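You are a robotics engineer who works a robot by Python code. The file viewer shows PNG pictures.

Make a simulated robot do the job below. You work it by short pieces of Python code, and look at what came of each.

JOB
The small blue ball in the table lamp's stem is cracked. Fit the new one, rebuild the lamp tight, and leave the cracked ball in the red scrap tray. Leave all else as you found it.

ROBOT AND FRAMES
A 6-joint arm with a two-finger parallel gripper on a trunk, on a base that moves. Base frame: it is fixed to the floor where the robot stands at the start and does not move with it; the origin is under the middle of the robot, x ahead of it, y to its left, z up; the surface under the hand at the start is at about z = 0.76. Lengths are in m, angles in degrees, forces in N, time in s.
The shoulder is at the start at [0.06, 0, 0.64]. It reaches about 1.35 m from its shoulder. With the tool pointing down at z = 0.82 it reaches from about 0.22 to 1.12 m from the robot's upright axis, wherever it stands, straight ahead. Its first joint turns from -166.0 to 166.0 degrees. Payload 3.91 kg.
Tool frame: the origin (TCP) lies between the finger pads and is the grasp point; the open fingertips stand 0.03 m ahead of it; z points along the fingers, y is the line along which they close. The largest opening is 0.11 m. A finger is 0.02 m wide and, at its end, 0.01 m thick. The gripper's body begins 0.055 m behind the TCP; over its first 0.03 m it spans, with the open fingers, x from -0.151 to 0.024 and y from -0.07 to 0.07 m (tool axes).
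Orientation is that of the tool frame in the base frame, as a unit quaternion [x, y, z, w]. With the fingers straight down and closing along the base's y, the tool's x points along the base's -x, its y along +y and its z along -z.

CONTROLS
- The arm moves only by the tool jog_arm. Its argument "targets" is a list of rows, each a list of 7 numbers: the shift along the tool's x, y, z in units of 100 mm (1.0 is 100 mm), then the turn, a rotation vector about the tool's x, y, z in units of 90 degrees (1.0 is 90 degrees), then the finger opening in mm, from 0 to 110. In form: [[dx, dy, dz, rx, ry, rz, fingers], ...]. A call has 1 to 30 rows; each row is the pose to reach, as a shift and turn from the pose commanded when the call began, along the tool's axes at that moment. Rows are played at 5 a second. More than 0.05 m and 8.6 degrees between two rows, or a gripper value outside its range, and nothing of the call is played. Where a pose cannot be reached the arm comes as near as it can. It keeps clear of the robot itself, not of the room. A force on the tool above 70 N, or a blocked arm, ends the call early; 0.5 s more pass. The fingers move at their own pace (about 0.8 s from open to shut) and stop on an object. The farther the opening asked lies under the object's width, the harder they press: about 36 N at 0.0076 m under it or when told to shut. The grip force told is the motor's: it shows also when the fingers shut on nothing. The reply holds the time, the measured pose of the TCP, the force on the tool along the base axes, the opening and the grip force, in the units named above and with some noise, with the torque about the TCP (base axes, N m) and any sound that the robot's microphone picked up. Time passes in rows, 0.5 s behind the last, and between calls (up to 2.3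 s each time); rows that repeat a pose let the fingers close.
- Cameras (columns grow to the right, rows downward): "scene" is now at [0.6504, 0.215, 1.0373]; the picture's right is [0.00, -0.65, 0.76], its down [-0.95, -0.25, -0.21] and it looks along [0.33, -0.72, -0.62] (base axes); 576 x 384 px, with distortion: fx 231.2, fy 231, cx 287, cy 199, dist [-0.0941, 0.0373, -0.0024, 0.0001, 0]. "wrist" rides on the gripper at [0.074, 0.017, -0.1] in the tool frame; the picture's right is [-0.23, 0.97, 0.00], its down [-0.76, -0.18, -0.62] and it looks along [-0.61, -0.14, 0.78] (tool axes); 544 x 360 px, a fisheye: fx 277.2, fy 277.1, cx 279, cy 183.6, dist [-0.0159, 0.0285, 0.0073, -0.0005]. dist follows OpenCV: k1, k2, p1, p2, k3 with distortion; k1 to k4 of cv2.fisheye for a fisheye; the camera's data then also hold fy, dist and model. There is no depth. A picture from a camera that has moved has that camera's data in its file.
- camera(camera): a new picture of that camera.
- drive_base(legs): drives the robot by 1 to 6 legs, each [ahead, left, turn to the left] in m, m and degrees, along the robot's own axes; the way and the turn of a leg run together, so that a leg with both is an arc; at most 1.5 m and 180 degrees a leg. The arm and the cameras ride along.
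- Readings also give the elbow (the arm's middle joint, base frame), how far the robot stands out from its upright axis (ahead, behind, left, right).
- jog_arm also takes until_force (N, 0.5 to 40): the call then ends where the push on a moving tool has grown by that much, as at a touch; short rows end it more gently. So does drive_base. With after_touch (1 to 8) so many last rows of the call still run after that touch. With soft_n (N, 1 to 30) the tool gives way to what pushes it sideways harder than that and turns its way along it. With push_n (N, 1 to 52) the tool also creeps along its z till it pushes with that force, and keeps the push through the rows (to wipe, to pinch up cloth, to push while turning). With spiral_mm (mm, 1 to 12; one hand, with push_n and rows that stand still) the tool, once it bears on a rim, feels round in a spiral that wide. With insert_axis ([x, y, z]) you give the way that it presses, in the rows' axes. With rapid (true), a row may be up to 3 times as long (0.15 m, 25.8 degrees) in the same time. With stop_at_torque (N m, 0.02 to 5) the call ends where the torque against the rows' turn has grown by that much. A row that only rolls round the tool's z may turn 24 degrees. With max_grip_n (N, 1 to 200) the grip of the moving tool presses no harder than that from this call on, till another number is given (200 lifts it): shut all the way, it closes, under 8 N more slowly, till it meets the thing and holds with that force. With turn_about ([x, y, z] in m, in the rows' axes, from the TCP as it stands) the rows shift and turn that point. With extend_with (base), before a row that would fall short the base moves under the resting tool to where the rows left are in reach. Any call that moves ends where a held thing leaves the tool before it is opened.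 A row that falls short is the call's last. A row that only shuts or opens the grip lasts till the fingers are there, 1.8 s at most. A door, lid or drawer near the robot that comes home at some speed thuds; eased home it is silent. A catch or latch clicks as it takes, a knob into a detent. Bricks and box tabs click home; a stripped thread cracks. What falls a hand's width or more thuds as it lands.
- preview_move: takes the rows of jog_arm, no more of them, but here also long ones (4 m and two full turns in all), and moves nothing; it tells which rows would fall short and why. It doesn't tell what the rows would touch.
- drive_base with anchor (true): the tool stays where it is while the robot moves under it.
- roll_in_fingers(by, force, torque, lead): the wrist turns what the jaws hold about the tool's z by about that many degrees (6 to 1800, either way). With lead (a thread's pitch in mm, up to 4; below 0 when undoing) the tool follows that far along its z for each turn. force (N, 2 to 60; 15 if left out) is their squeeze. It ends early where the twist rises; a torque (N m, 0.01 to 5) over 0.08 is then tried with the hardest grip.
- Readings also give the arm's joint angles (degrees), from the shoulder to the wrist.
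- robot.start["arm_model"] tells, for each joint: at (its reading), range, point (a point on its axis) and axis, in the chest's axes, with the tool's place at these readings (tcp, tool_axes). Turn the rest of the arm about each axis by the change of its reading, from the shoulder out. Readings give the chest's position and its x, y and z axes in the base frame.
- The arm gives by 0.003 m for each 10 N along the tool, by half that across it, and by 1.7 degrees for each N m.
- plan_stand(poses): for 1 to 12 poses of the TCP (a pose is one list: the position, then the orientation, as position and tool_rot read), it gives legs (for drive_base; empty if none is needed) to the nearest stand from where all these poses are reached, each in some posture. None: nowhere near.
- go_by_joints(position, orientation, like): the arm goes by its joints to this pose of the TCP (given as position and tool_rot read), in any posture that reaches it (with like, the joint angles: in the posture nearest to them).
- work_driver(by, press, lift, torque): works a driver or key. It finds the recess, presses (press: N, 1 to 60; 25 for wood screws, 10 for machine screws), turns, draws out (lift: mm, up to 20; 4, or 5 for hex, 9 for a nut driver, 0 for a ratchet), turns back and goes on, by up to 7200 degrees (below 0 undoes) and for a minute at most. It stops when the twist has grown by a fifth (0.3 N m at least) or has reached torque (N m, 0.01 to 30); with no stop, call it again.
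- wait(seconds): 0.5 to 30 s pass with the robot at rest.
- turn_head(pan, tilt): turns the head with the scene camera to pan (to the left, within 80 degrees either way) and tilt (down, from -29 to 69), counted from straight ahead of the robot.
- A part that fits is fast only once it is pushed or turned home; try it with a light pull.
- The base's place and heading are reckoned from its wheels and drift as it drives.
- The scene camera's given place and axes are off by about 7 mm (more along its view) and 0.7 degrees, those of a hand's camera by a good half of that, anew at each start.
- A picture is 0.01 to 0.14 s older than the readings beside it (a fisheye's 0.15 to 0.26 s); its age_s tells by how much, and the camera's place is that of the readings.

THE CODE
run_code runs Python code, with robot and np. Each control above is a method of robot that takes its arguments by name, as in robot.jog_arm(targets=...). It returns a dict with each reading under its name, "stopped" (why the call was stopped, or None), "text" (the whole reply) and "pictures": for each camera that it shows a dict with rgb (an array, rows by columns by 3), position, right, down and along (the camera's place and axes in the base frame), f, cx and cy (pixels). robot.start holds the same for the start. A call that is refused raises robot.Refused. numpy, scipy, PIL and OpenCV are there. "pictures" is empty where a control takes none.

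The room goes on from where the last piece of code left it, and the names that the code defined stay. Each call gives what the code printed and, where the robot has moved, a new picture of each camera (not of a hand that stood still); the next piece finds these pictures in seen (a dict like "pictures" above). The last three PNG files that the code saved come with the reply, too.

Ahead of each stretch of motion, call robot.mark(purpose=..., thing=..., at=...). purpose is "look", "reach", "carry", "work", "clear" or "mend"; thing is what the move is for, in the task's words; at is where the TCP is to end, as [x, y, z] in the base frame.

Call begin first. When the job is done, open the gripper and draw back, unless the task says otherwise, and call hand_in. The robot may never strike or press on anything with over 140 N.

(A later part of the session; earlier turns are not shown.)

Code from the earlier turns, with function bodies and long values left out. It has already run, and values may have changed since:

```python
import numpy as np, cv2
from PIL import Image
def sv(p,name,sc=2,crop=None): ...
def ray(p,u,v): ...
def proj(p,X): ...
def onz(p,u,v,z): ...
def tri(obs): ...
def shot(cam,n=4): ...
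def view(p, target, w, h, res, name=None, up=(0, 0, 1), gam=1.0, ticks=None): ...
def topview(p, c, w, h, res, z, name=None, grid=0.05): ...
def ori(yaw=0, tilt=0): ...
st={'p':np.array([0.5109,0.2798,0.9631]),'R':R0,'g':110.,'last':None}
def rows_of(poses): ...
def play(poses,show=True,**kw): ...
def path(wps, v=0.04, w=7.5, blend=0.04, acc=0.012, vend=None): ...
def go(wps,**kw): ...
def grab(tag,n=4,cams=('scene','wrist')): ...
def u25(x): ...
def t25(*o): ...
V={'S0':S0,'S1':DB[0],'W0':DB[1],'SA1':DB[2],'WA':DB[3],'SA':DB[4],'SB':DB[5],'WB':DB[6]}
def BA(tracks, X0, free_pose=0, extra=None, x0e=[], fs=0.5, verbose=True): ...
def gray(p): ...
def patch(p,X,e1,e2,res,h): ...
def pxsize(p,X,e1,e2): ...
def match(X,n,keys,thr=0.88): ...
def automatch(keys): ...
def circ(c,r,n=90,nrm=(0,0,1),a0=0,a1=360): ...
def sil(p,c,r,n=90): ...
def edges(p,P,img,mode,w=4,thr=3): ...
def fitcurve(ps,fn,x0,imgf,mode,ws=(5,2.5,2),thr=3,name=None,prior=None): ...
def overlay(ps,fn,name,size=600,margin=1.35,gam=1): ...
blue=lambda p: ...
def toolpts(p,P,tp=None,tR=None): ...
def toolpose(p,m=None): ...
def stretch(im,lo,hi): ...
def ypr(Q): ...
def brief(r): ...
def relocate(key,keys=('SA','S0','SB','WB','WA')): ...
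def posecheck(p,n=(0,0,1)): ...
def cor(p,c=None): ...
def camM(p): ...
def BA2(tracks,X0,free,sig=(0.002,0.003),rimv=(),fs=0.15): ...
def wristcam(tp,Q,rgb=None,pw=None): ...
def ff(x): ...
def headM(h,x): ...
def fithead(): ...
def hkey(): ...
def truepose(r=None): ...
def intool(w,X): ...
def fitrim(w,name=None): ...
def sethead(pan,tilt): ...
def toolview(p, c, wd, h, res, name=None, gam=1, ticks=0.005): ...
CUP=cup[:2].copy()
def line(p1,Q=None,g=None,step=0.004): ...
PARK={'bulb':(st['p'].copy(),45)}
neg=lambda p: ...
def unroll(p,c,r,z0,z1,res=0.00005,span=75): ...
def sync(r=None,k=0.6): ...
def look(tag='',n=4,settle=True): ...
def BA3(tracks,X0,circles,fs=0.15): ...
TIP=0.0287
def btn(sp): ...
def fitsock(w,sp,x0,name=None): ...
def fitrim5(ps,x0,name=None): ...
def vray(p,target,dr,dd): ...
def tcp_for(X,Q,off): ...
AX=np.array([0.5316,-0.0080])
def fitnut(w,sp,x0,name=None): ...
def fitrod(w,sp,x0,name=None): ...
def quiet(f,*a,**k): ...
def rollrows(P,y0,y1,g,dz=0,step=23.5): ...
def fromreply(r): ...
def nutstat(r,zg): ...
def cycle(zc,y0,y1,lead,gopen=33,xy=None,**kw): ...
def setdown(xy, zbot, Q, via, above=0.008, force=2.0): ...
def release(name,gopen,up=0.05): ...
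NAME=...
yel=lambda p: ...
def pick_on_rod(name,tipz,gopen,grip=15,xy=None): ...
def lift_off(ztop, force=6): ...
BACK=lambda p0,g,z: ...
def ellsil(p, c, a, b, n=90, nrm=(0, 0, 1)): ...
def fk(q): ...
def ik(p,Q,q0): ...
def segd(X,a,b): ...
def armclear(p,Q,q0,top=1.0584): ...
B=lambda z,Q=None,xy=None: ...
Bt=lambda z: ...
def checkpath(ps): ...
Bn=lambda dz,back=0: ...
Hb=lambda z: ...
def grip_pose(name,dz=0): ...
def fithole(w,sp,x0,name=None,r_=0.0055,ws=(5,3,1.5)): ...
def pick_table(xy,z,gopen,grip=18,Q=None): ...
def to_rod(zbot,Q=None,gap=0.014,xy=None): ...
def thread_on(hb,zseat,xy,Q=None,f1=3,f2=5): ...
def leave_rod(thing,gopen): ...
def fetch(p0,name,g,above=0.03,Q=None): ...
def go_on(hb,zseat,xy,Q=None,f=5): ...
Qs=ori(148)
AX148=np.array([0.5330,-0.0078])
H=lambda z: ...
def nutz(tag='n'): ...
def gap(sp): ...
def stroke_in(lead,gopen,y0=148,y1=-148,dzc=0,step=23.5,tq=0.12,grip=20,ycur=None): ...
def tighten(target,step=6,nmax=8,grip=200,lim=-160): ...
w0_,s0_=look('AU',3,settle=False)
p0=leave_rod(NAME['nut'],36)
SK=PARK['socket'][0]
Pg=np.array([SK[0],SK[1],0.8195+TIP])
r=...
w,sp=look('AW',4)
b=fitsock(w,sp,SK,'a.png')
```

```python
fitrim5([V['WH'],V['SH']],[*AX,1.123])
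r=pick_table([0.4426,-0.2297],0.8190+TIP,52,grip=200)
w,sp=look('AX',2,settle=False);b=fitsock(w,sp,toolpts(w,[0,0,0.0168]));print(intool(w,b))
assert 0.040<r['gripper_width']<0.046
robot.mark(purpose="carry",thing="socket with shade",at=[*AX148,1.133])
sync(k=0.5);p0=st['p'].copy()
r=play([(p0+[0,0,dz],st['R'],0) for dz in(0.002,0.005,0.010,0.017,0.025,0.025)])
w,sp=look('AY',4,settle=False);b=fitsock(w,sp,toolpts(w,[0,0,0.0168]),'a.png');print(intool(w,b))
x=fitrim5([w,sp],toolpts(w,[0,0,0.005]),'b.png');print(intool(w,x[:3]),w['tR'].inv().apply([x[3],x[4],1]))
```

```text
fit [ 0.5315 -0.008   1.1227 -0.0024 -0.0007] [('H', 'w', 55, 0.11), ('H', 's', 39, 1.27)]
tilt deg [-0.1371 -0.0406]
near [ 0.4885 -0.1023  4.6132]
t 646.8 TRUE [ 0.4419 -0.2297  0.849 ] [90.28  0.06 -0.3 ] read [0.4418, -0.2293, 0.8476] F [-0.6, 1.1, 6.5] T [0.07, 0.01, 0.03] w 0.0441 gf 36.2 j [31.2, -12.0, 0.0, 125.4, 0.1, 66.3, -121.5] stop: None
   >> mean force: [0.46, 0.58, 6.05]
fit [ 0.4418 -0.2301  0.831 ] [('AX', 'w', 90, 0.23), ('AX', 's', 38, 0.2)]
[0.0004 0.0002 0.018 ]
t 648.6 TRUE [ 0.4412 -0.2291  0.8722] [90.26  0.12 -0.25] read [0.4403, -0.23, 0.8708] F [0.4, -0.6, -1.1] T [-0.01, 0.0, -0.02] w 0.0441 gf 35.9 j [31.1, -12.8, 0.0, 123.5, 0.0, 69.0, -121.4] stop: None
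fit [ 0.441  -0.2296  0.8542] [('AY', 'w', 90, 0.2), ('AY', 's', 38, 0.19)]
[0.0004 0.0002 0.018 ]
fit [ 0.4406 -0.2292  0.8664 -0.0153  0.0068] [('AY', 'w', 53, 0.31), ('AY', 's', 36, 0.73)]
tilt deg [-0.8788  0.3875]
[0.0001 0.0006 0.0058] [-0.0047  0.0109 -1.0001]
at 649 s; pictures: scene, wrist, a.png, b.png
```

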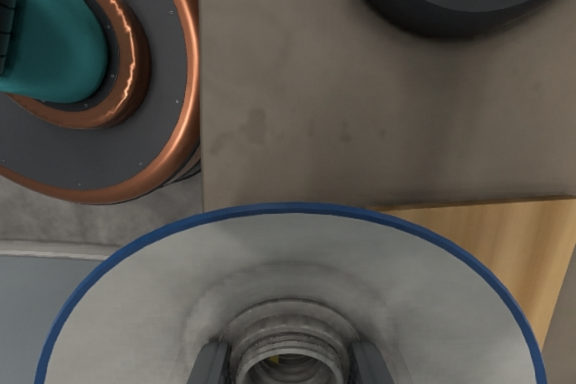

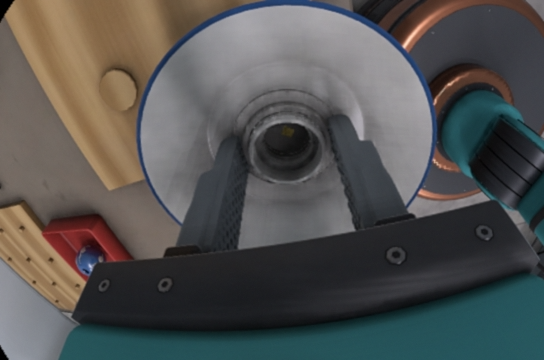

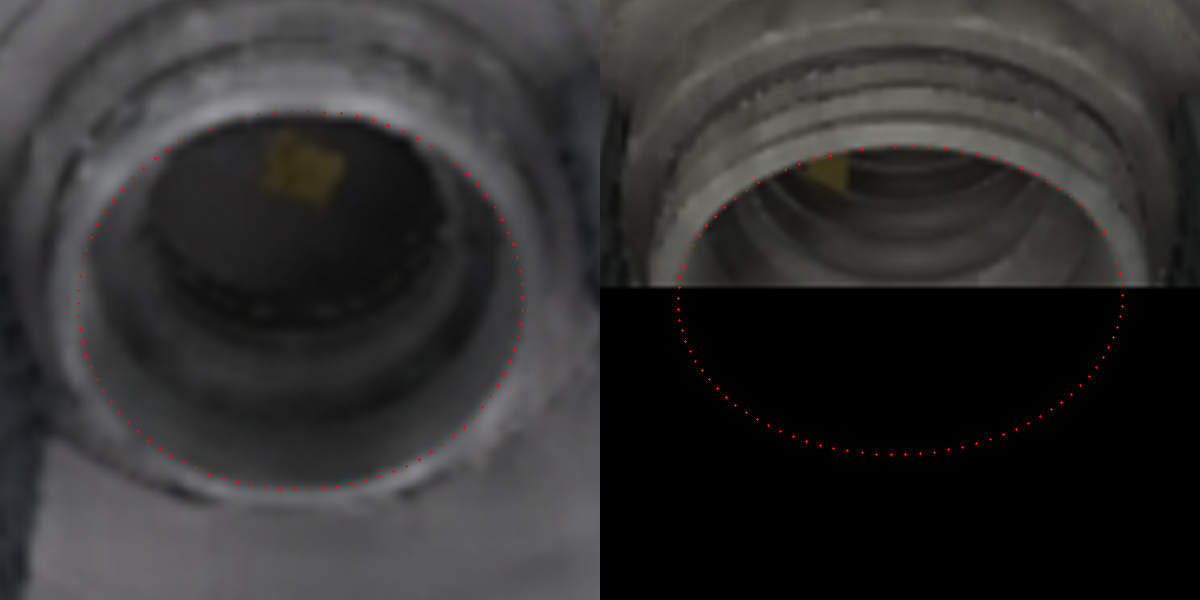

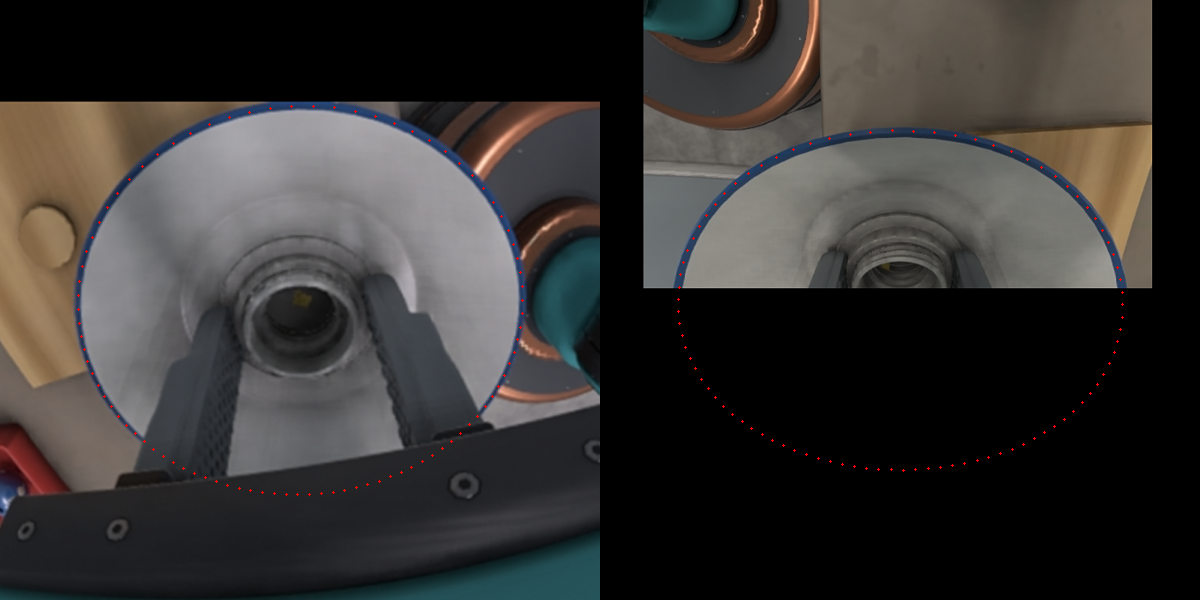

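```python
hb=np.array([0.0006,-0.0004,0.077]);xy=np.array([0.5328,-0.0079]);sync(k=0.5);p0=st['p'].copy()
H=lambda z:tcp_for([*xy,z],Qs,hb)
r=go([(p0+[0,0,0.10],ori(92),0),([0.47,-0.19,1.15],ori(115),0),(H(1.095)+[-0.005,-0.035,0],ori(146),0),(H(1.09),Qs,0),(H(1.07),Qs,0)],v=0.035,blend=0.05,acc=0.009,show=False)
w,sp=look('AZ',4);brief(st['last']);b=fitsock(w,sp,toolpts(w,[0,0,0.018]));print(intool(w,b))
x=fitrim5([w,sp],toolpts(w,[0,0,0.0058]));print(intool(w,x[:3]),w['tR'].inv().apply([x[3],x[4],1]));print('bottom',toolpts(w,hb),btn(sp))
```

```text
t 653.1 TRUE [ 0.5324 -0.0059  1.1466] [147.98   0.21   0.14] read [0.5324, -0.0074, 1.1466] F [-0.4, 0.2, -1.1] T [-0.03, -0.02, 0.03] w 0.0441 gf 35.4 j [0.7, -10.9, 0.0, 92.9, -0.3, 97.8, -148.7] stop: None
   >> mean force: [-0.21, 0.3, -1.11]
fit [ 0.5328 -0.0062  1.1285] [('AZ', 'w', 78, 0.11), ('AZ', 's', 39, 0.11)]
[0.0004 0.     0.0181]
fit [ 0.5324 -0.0062  1.1408 -0.0133  0.0096] [('AZ', 'w', 50, 0.14), ('AZ', 's', 33, 0.79)]
tilt deg [-0.7599  0.5523]
[0.0001 0.0003 0.0057] [-0.0127  0.0013 -1.0001]
bottom [ 0.5333 -0.0062  1.0696] (array([ 0.4758, -0.0063,  0.7995]), 117)
at 653 s; pictures: scene, wrist
```

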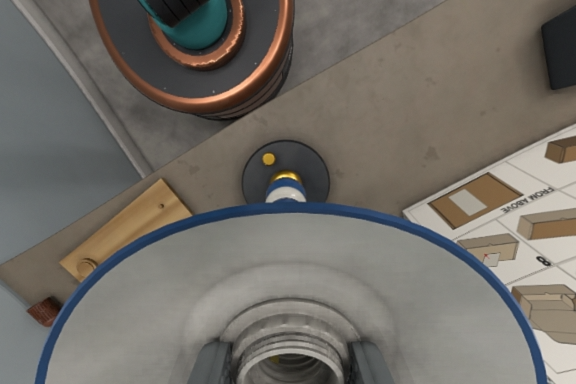

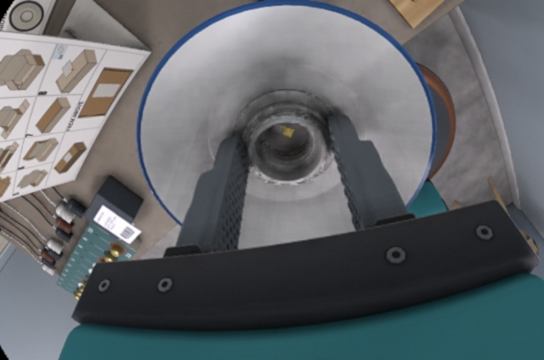

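```python
hb=np.array([0.001,-0.0001,0.077]);sync(k=0.5)
def where(hb):
    tp,Qq=truepose();return tp+Qq.apply(hb)
r=play([(H(1.066),Qs,0),(H(1.0625),Qs,0),(H(1.0615),Qs,0)],show=False);sync(k=0.5);print(where(hb))
r=play([(H(z),Qs,0) for z in np.arange(1.060,1.0505,-0.001)],until_force=4);print(where(hb))
w,sp=look('BA',2);brief(st['last']);b=fitsock(w,sp,toolpts(w,[0,0,0.018]));print(intool(w,b))
x=fitrim5([w,sp],toolpts(w,[0,0,0.0058]));print(intool(w,x[:3]),w['tR'].inv().apply([x[3],x[4],1]))
```

```text
[ 0.5336 -0.0087  1.0622]
t 655.6 TRUE [ 0.5325 -0.0077  1.1319] [147.97  -0.16   0.16] read [0.5324, -0.0087, 1.1321] F [5.6, -0.8, -4.9] T [-0.07, -0.13, 0.01] w 0.0441 gf 36.3 j [1.0, -11.1, 0.0, 94.6, -0.1, 96.6, -148.9] stop: stopped in row 6: the force on the tool changed by as much as was asked; the commanded pose now lies on the row's line, as far along as the tool got
   >> stopped in row 6: the force on the tool changed by as much as was asked; the commanded pose now lies on the row's line, as far along as the tool got
[ 0.5331 -0.0082  1.0549]
t 656.1 TRUE [ 0.5319 -0.0077  1.1332] [147.97  -0.02   0.01] read [0.5327, -0.0082, 1.1323] F [2.5, 0.2, -1.5] T [-0.02, -0.17, 0.0] w 0.0441 gf 35.9 j [1.0, -11.2, 0.0, 94.5, 0.0, 96.5, -148.9] stop: None
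   >> mean force: [4.0, -0.63, -2.19]
fit [ 0.532  -0.0078  1.115 ] [('BA', 'w', 77, 0.2), ('BA', 's', 39, 0.11)]
[0.0002 0.     0.0183]
fit [ 0.5312 -0.0075  1.1276 -0.022   0.0155] [('BA', 'w', 51, 0.35), ('BA', 's', 36, 0.46)]
tilt deg [-1.2623  0.888 ]
[-0.0006  0.0002  0.0056] [-0.0272 -0.0013 -1.    ]
at 656 s; pictures: scene, wrist
```

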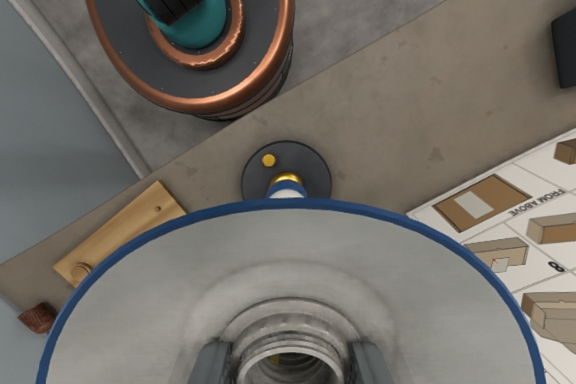

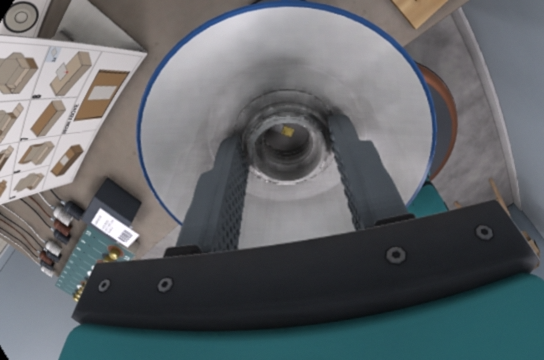

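```python
sync(k=0.5);p0=st['p'].copy()
P=np.array([0.5330,-0.0081,p0[2]-0.0006])
r=play([(P,Qs,0)]*4)
w,sp=look('BB',2,settle=False);b=fitsock(w,sp,toolpts(w,[0,0,0.018]));print(intool(w,b))
x=fitrim5([w,sp],toolpts(w,[0,0,0.0058]));print(intool(w,x[:3]),w['tR'].inv().apply([x[3],x[4],1]),btn(sp))
```

```text
t 656.9 TRUE [ 0.533  -0.0076  1.1329] [147.97  -0.33   0.16] read [0.5331, -0.0079, 1.1321] F [0.4, 0.0, -1.0] T [0.0, -0.03, -0.01] w 0.0441 gf 36.5 j [1.0, -10.9, 0.0, 94.4, 0.0, 96.8, -149.0] stop: None
   >> mean force: [0.19, 0.03, -1.35]
fit [ 0.533  -0.0078  1.1147] [('BB', 'w', 82, 0.2), ('BB', 's', 39, 0.09)]
[0.0002 0.     0.0182]
fit [ 0.5323 -0.0076  1.1272 -0.0179  0.0149] [('BB', 'w', 51, 0.31), ('BB', 's', 36, 0.56)]
tilt deg [-1.0265  0.8518]
[-0.0006  0.0003  0.0057] [-0.0288 -0.0003 -0.9999] (array([ 0.4758, -0.0061,  0.7995]), 120)
at 657 s; pictures: scene, wrist
```

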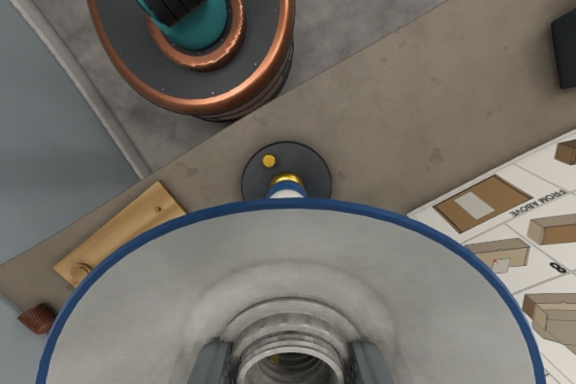

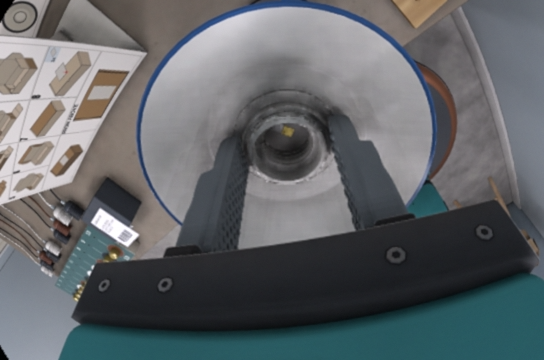

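```python
robot.mark(purpose="work",thing="socket with shade",at=[*AX148,1.129])
def sockstat(tag='k',z=0.018):
    w,sp=look(tag,2,settle=False);b=quiet(fitsock,w,sp,toolpts(w,[0,0,z]));x=quiet(fitrim5,[w,sp],b+[0,0,0.0122]);bb=btn(sp)
    print('socket top',b,'in tool',(intool(w,b)*1000).round(1),'rim',x[:3],'tilt',np.degrees(x[3:]).round(1),'btn',bb);return b,w,sp
Pc=st['p']+[0,0,-0.001]
r=play([(Pc,Qs,0)]+rollrows(Pc,148,-148,0,dz=-0.0008,step=16)+[(Pc-[0,0,0.0008],ori(-148),0)],stop_at_torque=0.14,max_grip_n=22);tin=296
b,w,sp=sockstat()
```

```text
t 661.8 TRUE [ 0.5323 -0.0083  1.1311] [-147.84   -0.02   -0.25] read [0.5335, -0.0095, 1.13] F [-1.0, 2.3, 0.1] T [0.0, 0.03, 0.03] w 0.0443 gf 22.4 j [1.1, -11.0, 0.0, 94.7, 0.2, 96.4, 146.7] stop: None
socket top [ 0.5327 -0.008   1.1131] in tool [ 0.5  0.  18. ] rim [ 0.5326 -0.008   1.1251] tilt [ 0.6 -0. ] btn (array([ 0.476 , -0.0063,  0.7995]), 132)
at 662 s; pictures: scene, wrist
```

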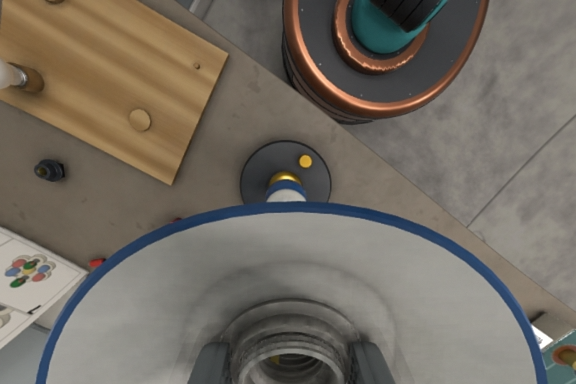

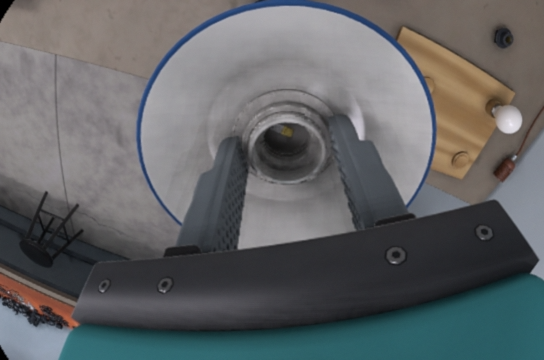

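```python
Pc=st['p'].copy()
r=play([(Pc+[0,0,0.001],ori(-148),0),(Pc+[0,0,0.002],ori(-148),0)]+[(Pc+[0,0,0.002],ori(-148),0)]*2)
b,w,sp=sockstat()
```

```text
t 662.6 TRUE [ 0.5325 -0.0083  1.1312] [-147.84   -0.1    -0.36] read [0.5336, -0.0096, 1.13] F [-0.8, 1.9, -5.9] T [0.02, 0.12, 0.03] w 0.0443 gf 22.1 j [1.2, -11.0, 0.0, 94.6, 0.2, 96.5, 146.7] stop: None
   >> mean force: [-2.0, 1.65, -4.83]
socket top [ 0.5328 -0.008   1.1132] in tool [ 0.5  0.1 18. ] rim [ 0.5322 -0.0076  1.1251] tilt [0.2 0.5] btn (array([ 0.4759, -0.0062,  0.7995]), 132)
at 663 s; pictures: scene, wrist
```

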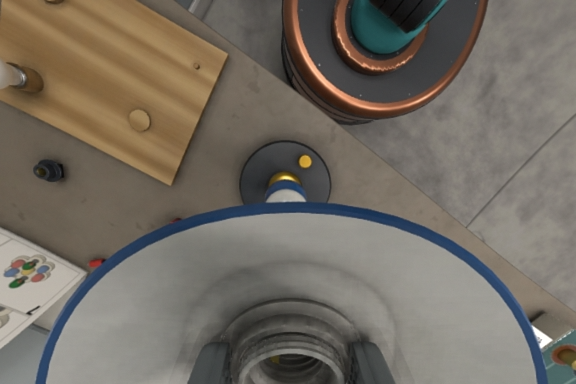

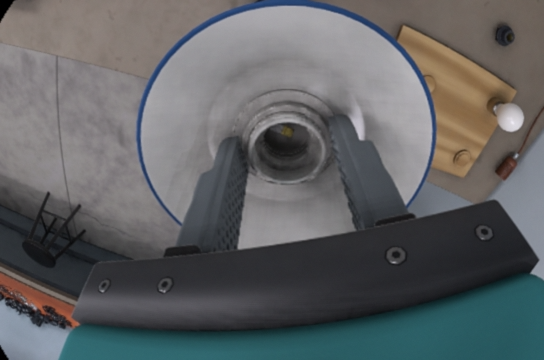

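```python
def stroke2(lead,gopen,dz_back,dz_grip,y0=148,y1=-148,step=20,tq=0.12,grip=22):
    P0=st['p'].copy();yc=ypr(st['R'])[0];Pb=P0+[0,0,dz_back];Pg=P0+[0,0,dz_grip]
    play([(P0,st['R'],gopen)]+rollrows(Pb,yc,y0,gopen)+[(Pg,ori(y0),gopen),(Pg,ori(y0),0)],show=False,max_grip_n=grip)
    return play(rollrows(Pg,y0,y1,0,dz=-lead*abs(y1-y0)/360,step=step),stop_at_torque=tq)
r=stroke2(0.001,53,-0.0003,-0.0010);tin+=296
b,w,sp=sockstat(z=0.0185)
```

```text
t 672.0 TRUE [ 0.5322 -0.0084  1.1316] [-148.     -0.     -0.45] read [0.5334, -0.0096, 1.1312] F [-0.8, 1.9, 0.5] T [0.07, 0.06, -0.01] w 0.0442 gf 20.8 j [1.2, -11.0, 0.0, 94.6, 0.3, 96.5, 146.8] stop: None
socket top [ 0.5327 -0.0079  1.1124] in tool [ 0.7  0.  19.1] rim [ 0.5329 -0.008   1.1244] tilt [ 0.9 -0.1] btn (array([ 0.4759, -0.0063,  0.7995]), 131)
at 672 s; pictures: scene, wrist
```

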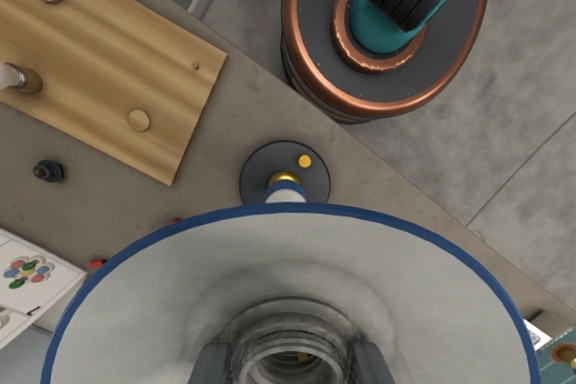

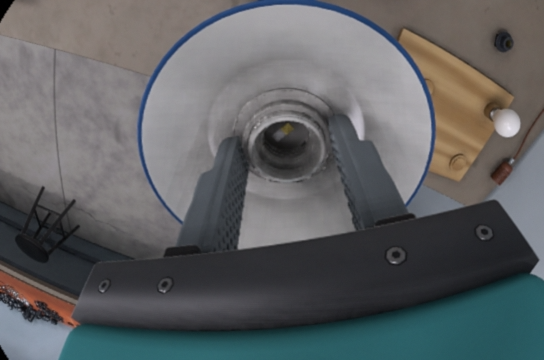

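```python
for i in range(3):
    dz=np.clip(0.0186-intool(w,b)[2],-0.0008,0.0008)
    r=stroke2(0.001,53,max(dz,0)+0.0002,dz,step=20 if b[2]>1.112 else 13);tin+=296
    b,w,sp=sockstat(z=0.0187)
    if r['stopped']: break
```

```text
t 680.5 TRUE [ 0.5329 -0.008   1.1308] [-148.04   -0.09   -0.36] read [0.5345, -0.0087, 1.1309] F [-1.5, 1.6, 2.9] T [0.08, 0.0, 0.01] w 0.0443 gf 20.4 j [1.1, -10.9, 0.0, 94.6, 0.2, 96.4, 147.0] stop: None
socket top [ 0.533  -0.008   1.1116] in tool [ 0.1  0.2 19.2] rim [ 0.5333 -0.008   1.1234] tilt [ 1.3 -0.2] btn (array([ 0.4758, -0.0062,  0.7995]), 130)
t 690.4 TRUE [ 0.5326 -0.0077  1.1295] [-148.03   -0.18   -0.32] read [0.5333, -0.0082, 1.1292] F [-1.5, 1.6, 0.6] T [0.0, 0.04, 0.0] w 0.0442 gf 20.3 j [1.1, -11.0, 0.0, 94.8, 0.1, 96.4, 147.0] stop: None
socket top [ 0.5326 -0.0075  1.1108] in tool [ 0.1 -0.1 18.7] rim [ 0.5327 -0.0073  1.1227] tilt [0.7 0.6] btn (array([ 0.4759, -0.0063,  0.7995]), 130)
t 700.2 TRUE [ 0.5318 -0.0084  1.128 ] [-134.09    0.08   -0.2 ] read [0.5327, -0.0095, 1.1275] F [0.6, 0.6, 0.6] T [0.04, 0.04, -0.12] w 0.044 gf 20.4 j [1.1, -11.2, 0.0, 95.1, 0.2, 96.0, 133.0] stop: stopped in row 24: the torque grew by the amount asked; the commanded pose is now the measured one
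   >> stopped in row 24: the torque grew by the amount asked; the commanded pose is now the measured one
socket top [ 0.5321 -0.0077  1.1098] in tool [ 0.6 -0.2 18.1] rim [ 0.532  -0.0076  1.1218] tilt [0.1 0.3] btn (array([ 0.476 , -0.0062,  0.7995]), 145)
at 700 s; pictures: scene, wrist
```

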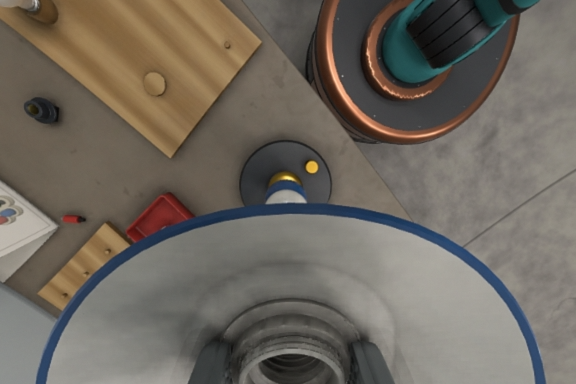

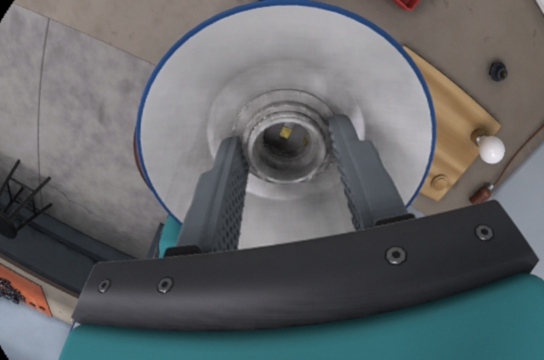

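```python
w0_,s0_=look('BC',2,settle=False)
print(tighten(0.2,step=6,nmax=4,lim=-160))
b,w,sp=sockstat('BD')
Image.fromarray(np.hstack([toolview(p,[0,0,0.03],0.06,0.07,0.0001,gam=0.9) for p in(w0_,w)])).save('a.png')
```

```text
cmd -140.1 yaw -139.5 T [0.08, 0.03, 0.17] F [-0.8, 2.6, 0.0] w 0.0435 [ 0.4757 -0.006 ] None []
cmd -146.1 yaw -145.2 T [0.1, 0.01, 0.29] F [-1.9, 1.8, 0.1] w 0.0435 [ 0.4759 -0.0062] None []
True
socket top [ 0.5324 -0.0078  1.1098] in tool [ 0.6 -0.1 18.1] rim [ 0.5323 -0.0075  1.1217] tilt [0.2 0.4] btn (array([ 0.4759, -0.0062,  0.7995]), 134)
at 702 s; pictures: scene, wrist, a.png
```

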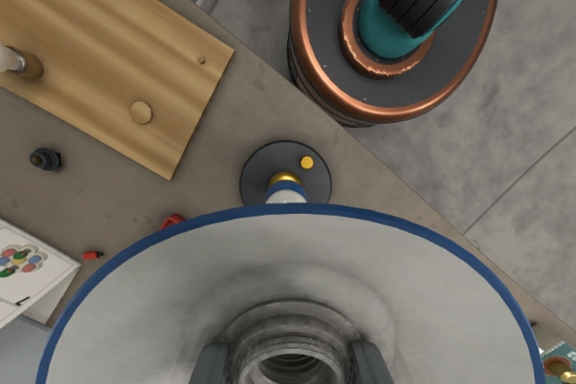

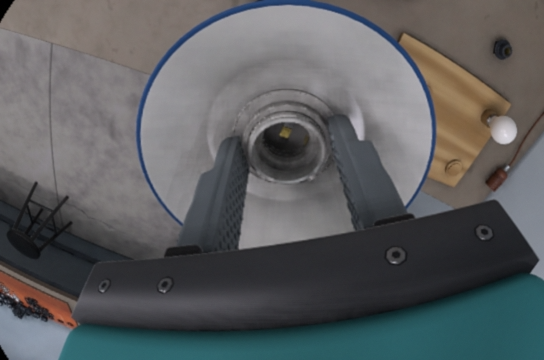

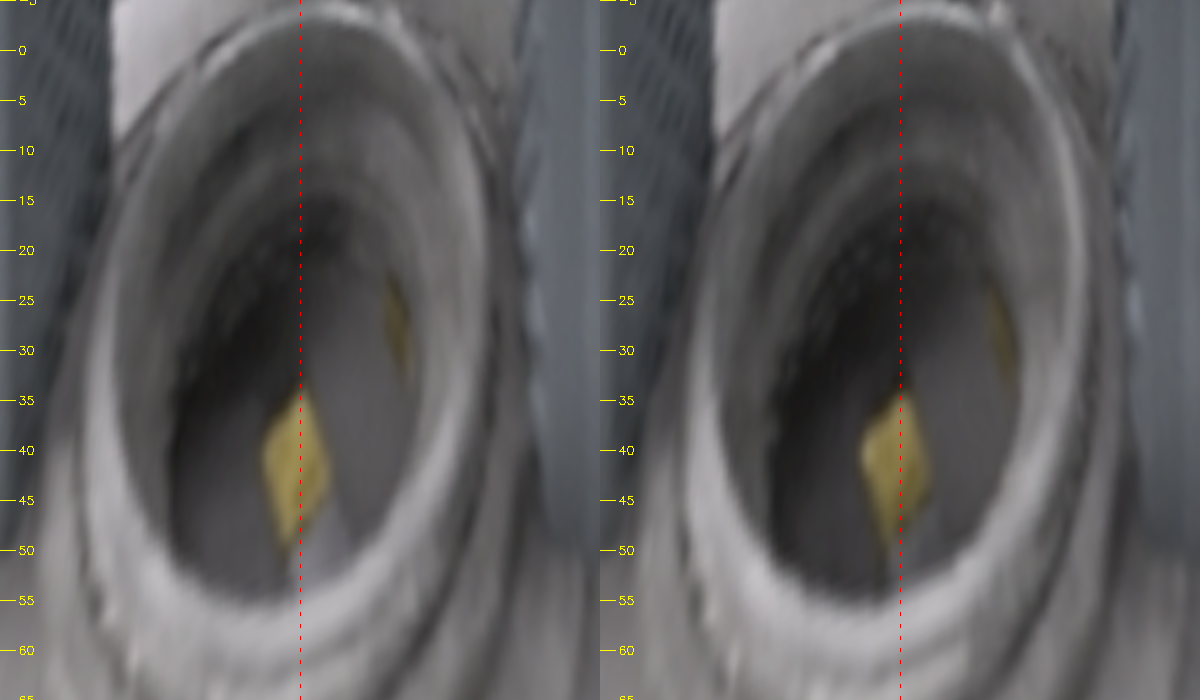

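```python
ks=[k for k in V if k in('SAQ','ST','SS','SAR','WBD','WBC','WAS','SAP','SBD')]
ok=[]
for k in ks:
    q=proj(cor(V[k]),[[*CUP,0.832]])[0];H_,W_=V[k]['rgb'].shape[:2]
    print(k,q)
    if 15<q[0]<W_-15 and 15<q[1]<H_-15: ok.append(k)
g=fitcurve([V[k] for k in ok],lambda c,x:sil(c,x[:3],0.0275,48),[*CUP,0.832],gray,'down',ws=(4,2.5,1.5),thr=5,name='a.png');print(CUP,g[:2]-CUP)
```

```text
SS [ 89.2424 367.2905]
ST [100.5481 354.949 ]
SAP [ 632.4132 3996.3431]
SAQ [100.3064 354.9386]
SAR [ 91.5946 364.406 ]
WAS [525.6175 129.0303]
WBC [482.1703 160.8798]
WBD [505.4928 126.5791]
SBD [-33.0205  44.8169]
fit [ 0.6034 -0.4478  0.8329] [('S', 's', 25, 0.02), ('T', 's', 41, 0.08), ('AQ', 's', 40, 0.01), ('AR', 's', 30, 0.09), ('AS', 'w', 12, 0.18), ('BC', 'w', 5, 0.29), ('BD', 'w', 24, 0.29)]
[ 0.6036 -0.4477] [-0.0003 -0.0001]
at 702 s; pictures: none, as the robot has not moved
```

```python
p0=leave_rod('shade ring',54)
Pg=np.array([*CUP,0.8398])
robot.mark(purpose="reach",thing="bulb",at=list(Pg))
r=go([(p0+[0,0,0.07],ori(-142),56),([0.55,-0.15,1.21],ori(-70),62),([0.595,-0.40,1.08],ori(30),68),(Pg+[0,0,0.11],ori(80),70),(Pg+[0,0,0.055],ori(85),70)],blend=0.05,show=False)
w,sp=look('BE',4);brief(st['last'])
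g=fitcurve([w,sp],lambda c,x:sil(c,x[:3],x[3]),[*CUP,0.8325,0.0275],gray,'any',ws=(4,2.5,1.5),thr=4,name='a.png')
```

```text
t 712.3 TRUE [ 0.6052 -0.4485  0.8966] [84.92 -0.   -0.02] read [0.6041, -0.4496, 0.8968] F [0.1, -0.8, -0.2] T [0.02, 0.04, 0.02] w 0.0689 gf 0.0 j [39.5, 11.4, 0.0, 94.7, 0.0, 73.7, -124.4] stop: None
   >> mean force: [0.1, 0.0, 0.06]
fit [ 0.6036 -0.4478  0.8333  0.0275] [('BE', 'w', 90, 0.11), ('BE', 's', 90, 0.11)]
at 712 s; pictures: scene, wrist, a.png
```

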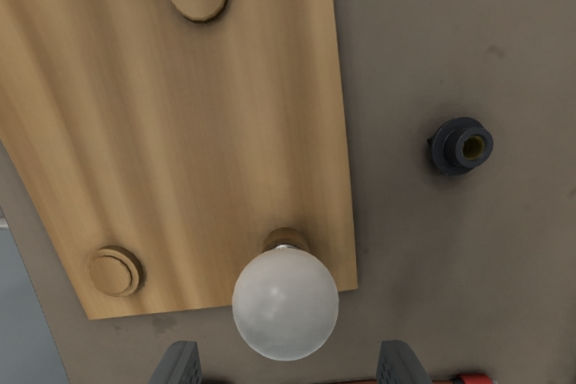

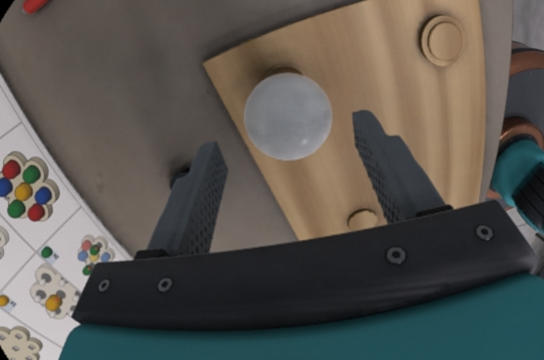

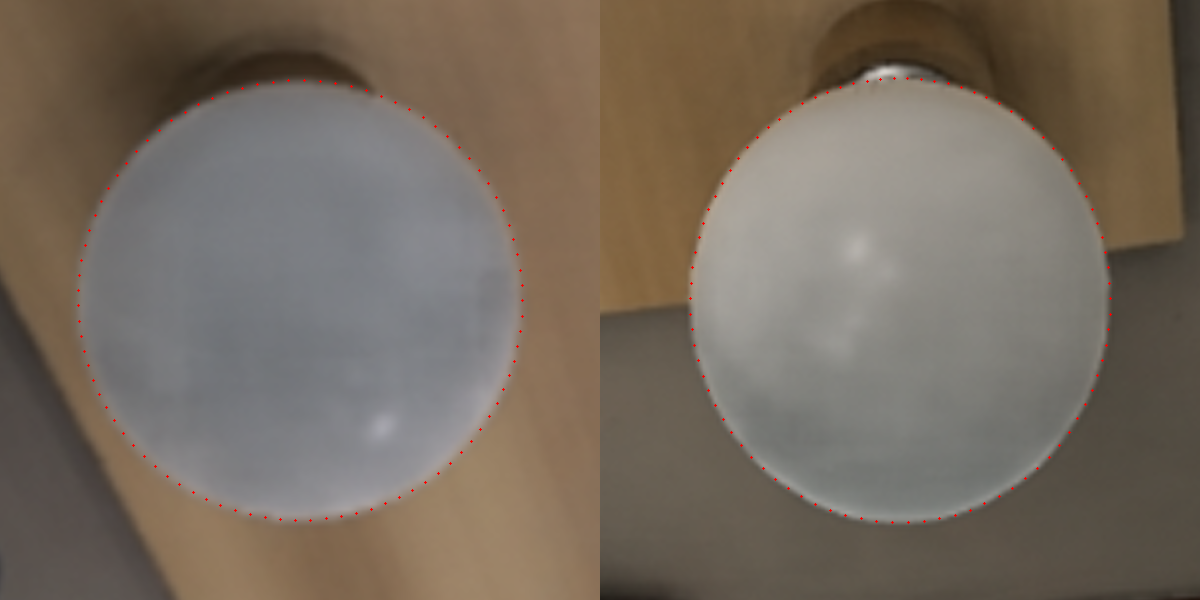

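```python
Qc=ori(85);sync(k=0.5);P=np.array([0.6036,-0.4476,0.8403])
r=go([(P+[0,0,0.03],Qc,68),(P+[0,0,0.004],Qc,65)],v=0.018,acc=0.008,show=False);sync(k=0.5);print((st['p']-P)*1000)
r=play([(P,Qc,63),(P,Qc,0),(P,Qc,0)],max_grip_n=16);assert 0.051<r['gripper_width']<0.056
robot.mark(purpose="carry",thing="bulb",at=[*AX148,1.163])
sync(k=0.5);p0=st['p'].copy()
r=play([(p0+[0,0,dz],st['R'],0) for dz in(0.003,0.008,0.014,0.021,0.028)],until_force=5,show=False);assert not r['stopped']
xy=np.array([0.5328,-0.0078])
r=go([(p0+[0,0,0.15],Qc,0),([0.56,-0.17,1.225],ori(122),0),([*(xy+[0,-0.02]),1.228],ori(146),0),([*xy,1.22],Qs,0),([*xy,1.192],Qs,0)],blend=0.05,show=False)
w,sp=look('BF',4);brief(st['last'])
b=fitsock(w,sp,[*xy,1.1098],'a.png');print(intool(w,b))
Image.fromarray(np.hstack([toolview(p,[0,0,0.07],0.07,0.10,0.0001) for p in(w,sp)])).save('b.png')
```

```text
[-0.9194 -1.8418  3.97  ]
t 715.4 TRUE [ 0.6041 -0.4464  0.8408] [84.89  0.24  0.17] read [0.6041, -0.4468, 0.84] F [0.0, -0.4, 1.7] T [-0.01, -0.02, -0.03] w 0.0531 gf 13.3 j [39.4, 12.6, 0.0, 99.2, -0.3, 68.1, -124.1] stop: None
   >> mean force: [-0.14, -0.51, 0.88]
t 722.9 TRUE [ 0.5318 -0.007   1.1919] [147.82  -0.07  -0.1 ] read [0.532, -0.0074, 1.1913] F [-0.2, -0.1, -0.4] T [-0.01, 0.0, -0.01] w 0.0531 gf 13.6 j [1.0, -9.7, 0.0, 87.0, 0.1, 102.7, -148.8] stop: None
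   >> mean force: [0.01, 0.04, -0.61]
fit [ 0.5327 -0.0082  1.11  ] [('BF', 'w', 53, 0.21), ('BF', 's', 70, 0.19)]
[0.0015 0.0007 0.0819]
at 723 s; pictures: scene, wrist, a.png, b.png
```

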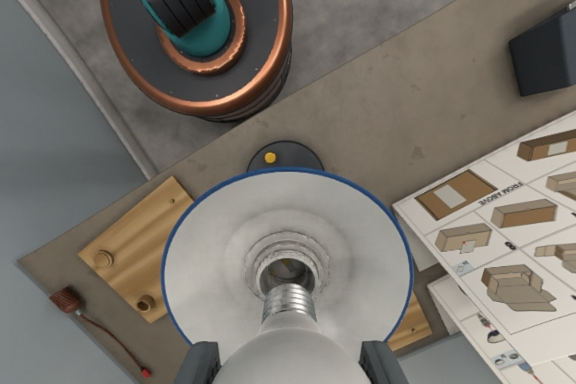

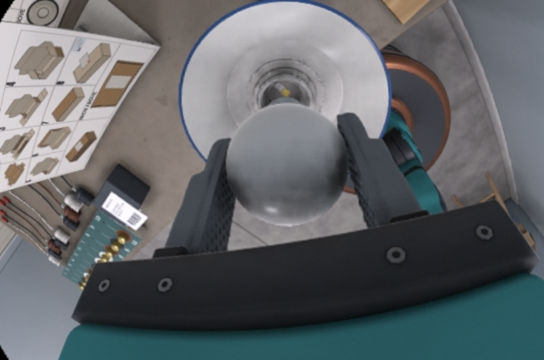

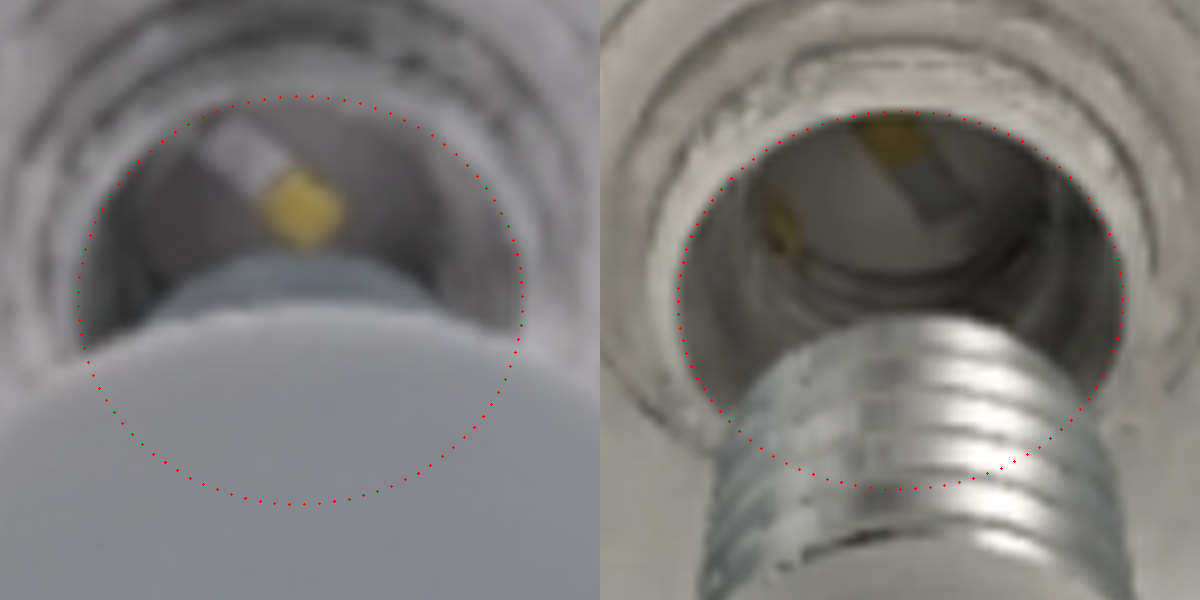

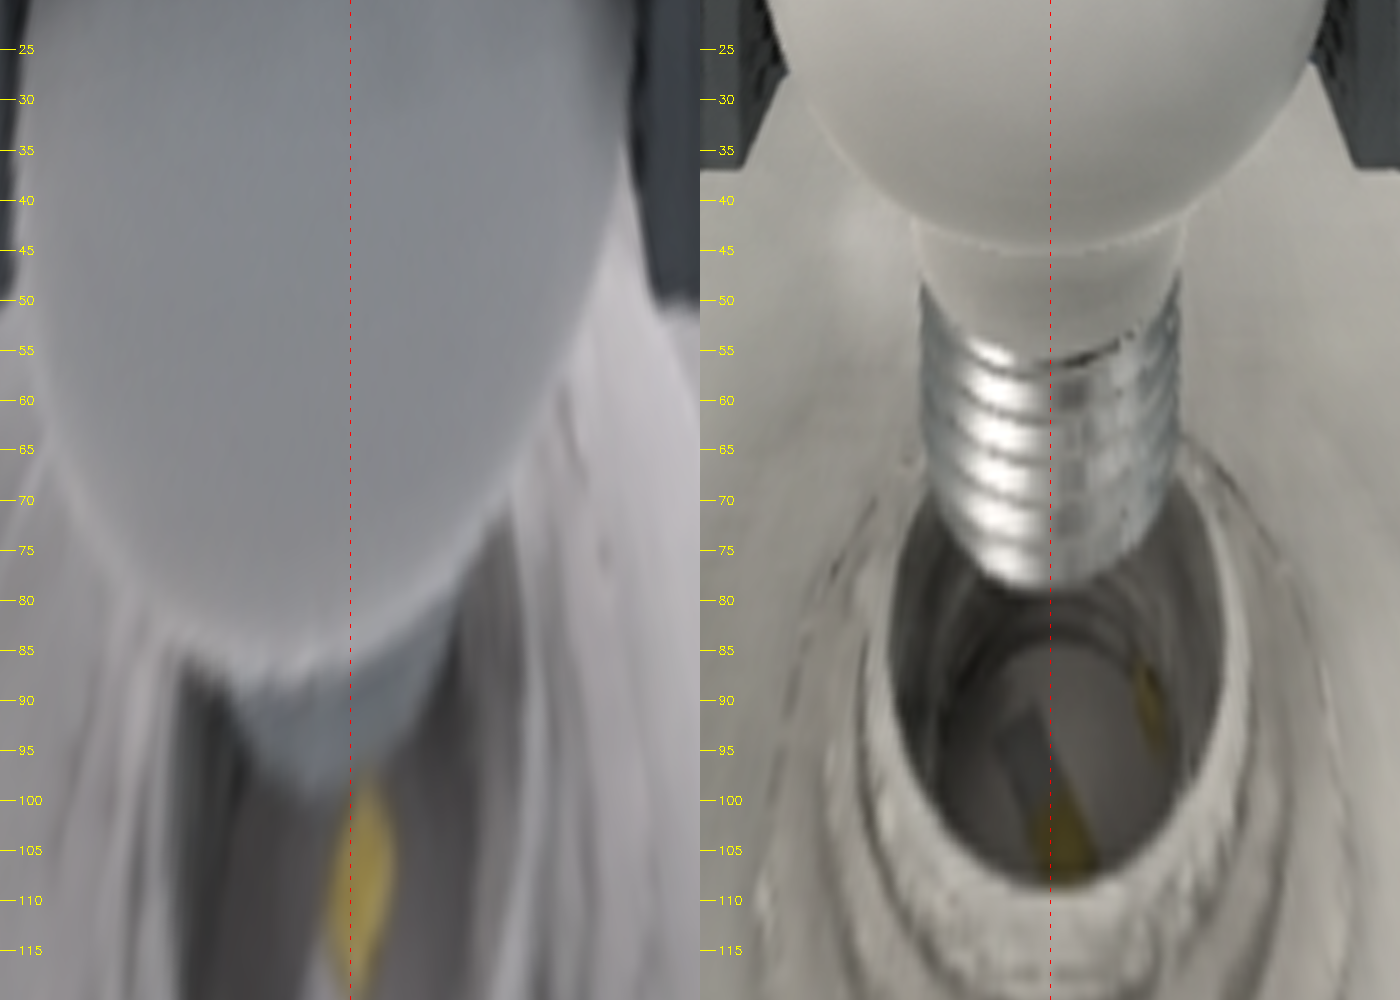

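```python
hb=np.array([0.0007,0,0.0]);xy=np.array([0.5327,-0.0081]);sync(k=0.5)
H=lambda z:tcp_for([*xy,z],Qs,hb)
r=play([(H(z),Qs,0) for z in(1.187,1.181,1.177)],show=False);sync(k=0.5);print(where(hb))
r=play([(H(z),Qs,0) for z in np.arange(1.175,1.156,-0.0015)],until_force=3);print(where(hb))
w,sp=look('BG',2,settle=False)
Image.fromarray(np.hstack([toolview(p,[0,0,0.05],0.07,0.08,0.0001) for p in(w,sp)])).save('b.png')
```

```text
[ 0.5324 -0.0076  1.1756]
t 726.4 TRUE [ 0.5314 -0.0088  1.1655] [147.96   0.15  -0.11] read [0.5309, -0.0096, 1.1643] F [-0.1, 0.4, -0.5] T [0.07, 0.01, -0.01] w 0.0531 gf 13.2 j [1.1, -10.5, 0.0, 90.5, 0.0, 99.7, -149.1] stop: stopped in row 10: the force on the tool changed by as much as was asked; the commanded pose now lies on the row's line, as far along as the tool got
   >> stopped in row 10: the force on the tool changed by as much as was asked; the commanded pose now lies on the row's line, as far along as the tool got
[ 0.532  -0.0091  1.1655]
at 726 s; pictures: scene, wrist, b.png
```

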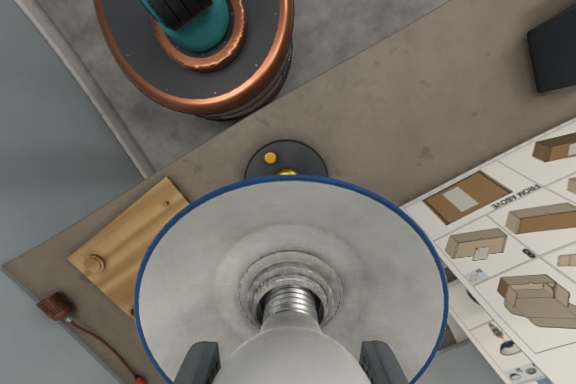

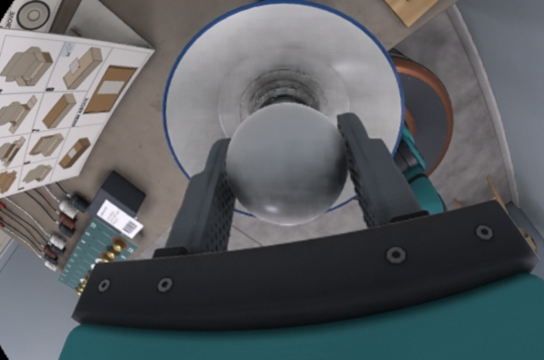

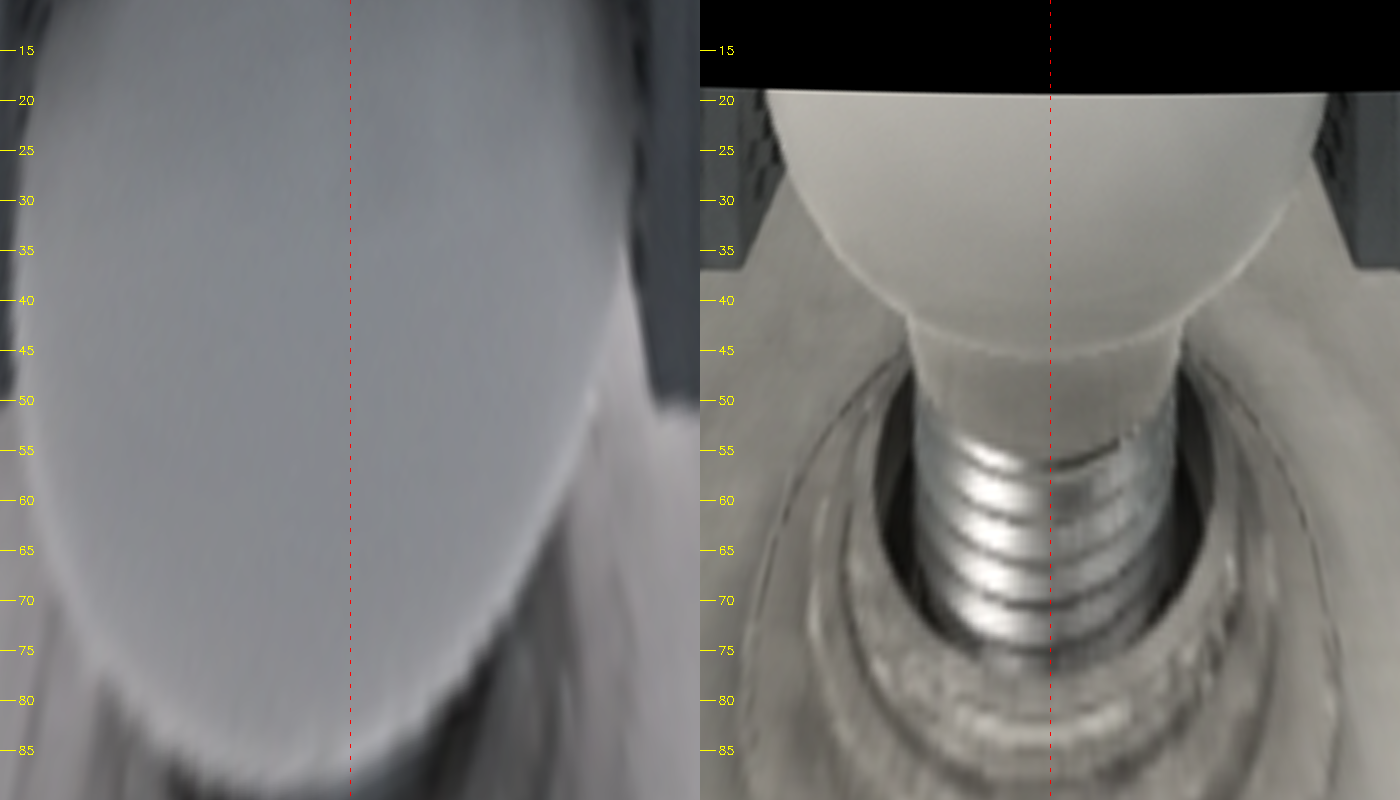

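```python
robot.mark(purpose="work",thing="bulb",at=[*xy,1.153])
def bulbstat(tag='b',z=0.0075):
    w,sp=look(tag,2,settle=False);g=quiet(fitcurve,[w],lambda c,x:sil(c,x[:3],0.0275),toolpts(w,[0.0008,0,z]),gray,'any',ws=(3,2,1.5),thr=2,prior=lambda x:(x[:2]-toolpts(w,[0.0005,0,0])[:2])*300)
    print('globe',g,'in tool',(intool(w,g)*1000).round(1),'btn',btn(sp));return g,w,sp
sync(k=0.5);Pc=np.array([0.5323,-0.0080,1.1635])
r=play([(Pc+[0,0,0.001],Qs,0),(Pc,Qs,0),(Pc,Qs,0)])
r=play(rollrows(Pc,148,-148,0,dz=-0.0036*296/360,step=18)+[(Pc-[0,0,0.0036*296/360],ori(-148),0)],stop_at_torque=0.1);tin=296
g,w,sp=bulbstat()
```

```text
t 727.1 TRUE [ 0.5315 -0.0085  1.1654] [147.95   0.24   0.05] read [0.5309, -0.0093, 1.1643] F [0.1, -0.3, 5.1] T [-0.06, 0.02, 0.03] w 0.0531 gf 13.6 j [1.0, -10.5, 0.0, 90.5, -0.2, 99.7, -149.0] stop: None
t 731.3 TRUE [ 0.5322 -0.0083  1.1622] [-147.83   -0.02    0.36] read [0.5325, -0.0081, 1.1617] F [-2.6, -1.6, 2.3] T [-0.18, -0.18, 0.01] w 0.0531 gf 13.8 j [0.8, -10.4, 0.0, 90.9, -0.4, 99.3, 146.9] stop: None
globe [ 0.5329 -0.0078  1.1533] in tool [ 0.9 -0.1  8.9] btn (array([ 0.4759, -0.0063,  0.7995]), 129)
at 731 s; pictures: scene, wrist
```

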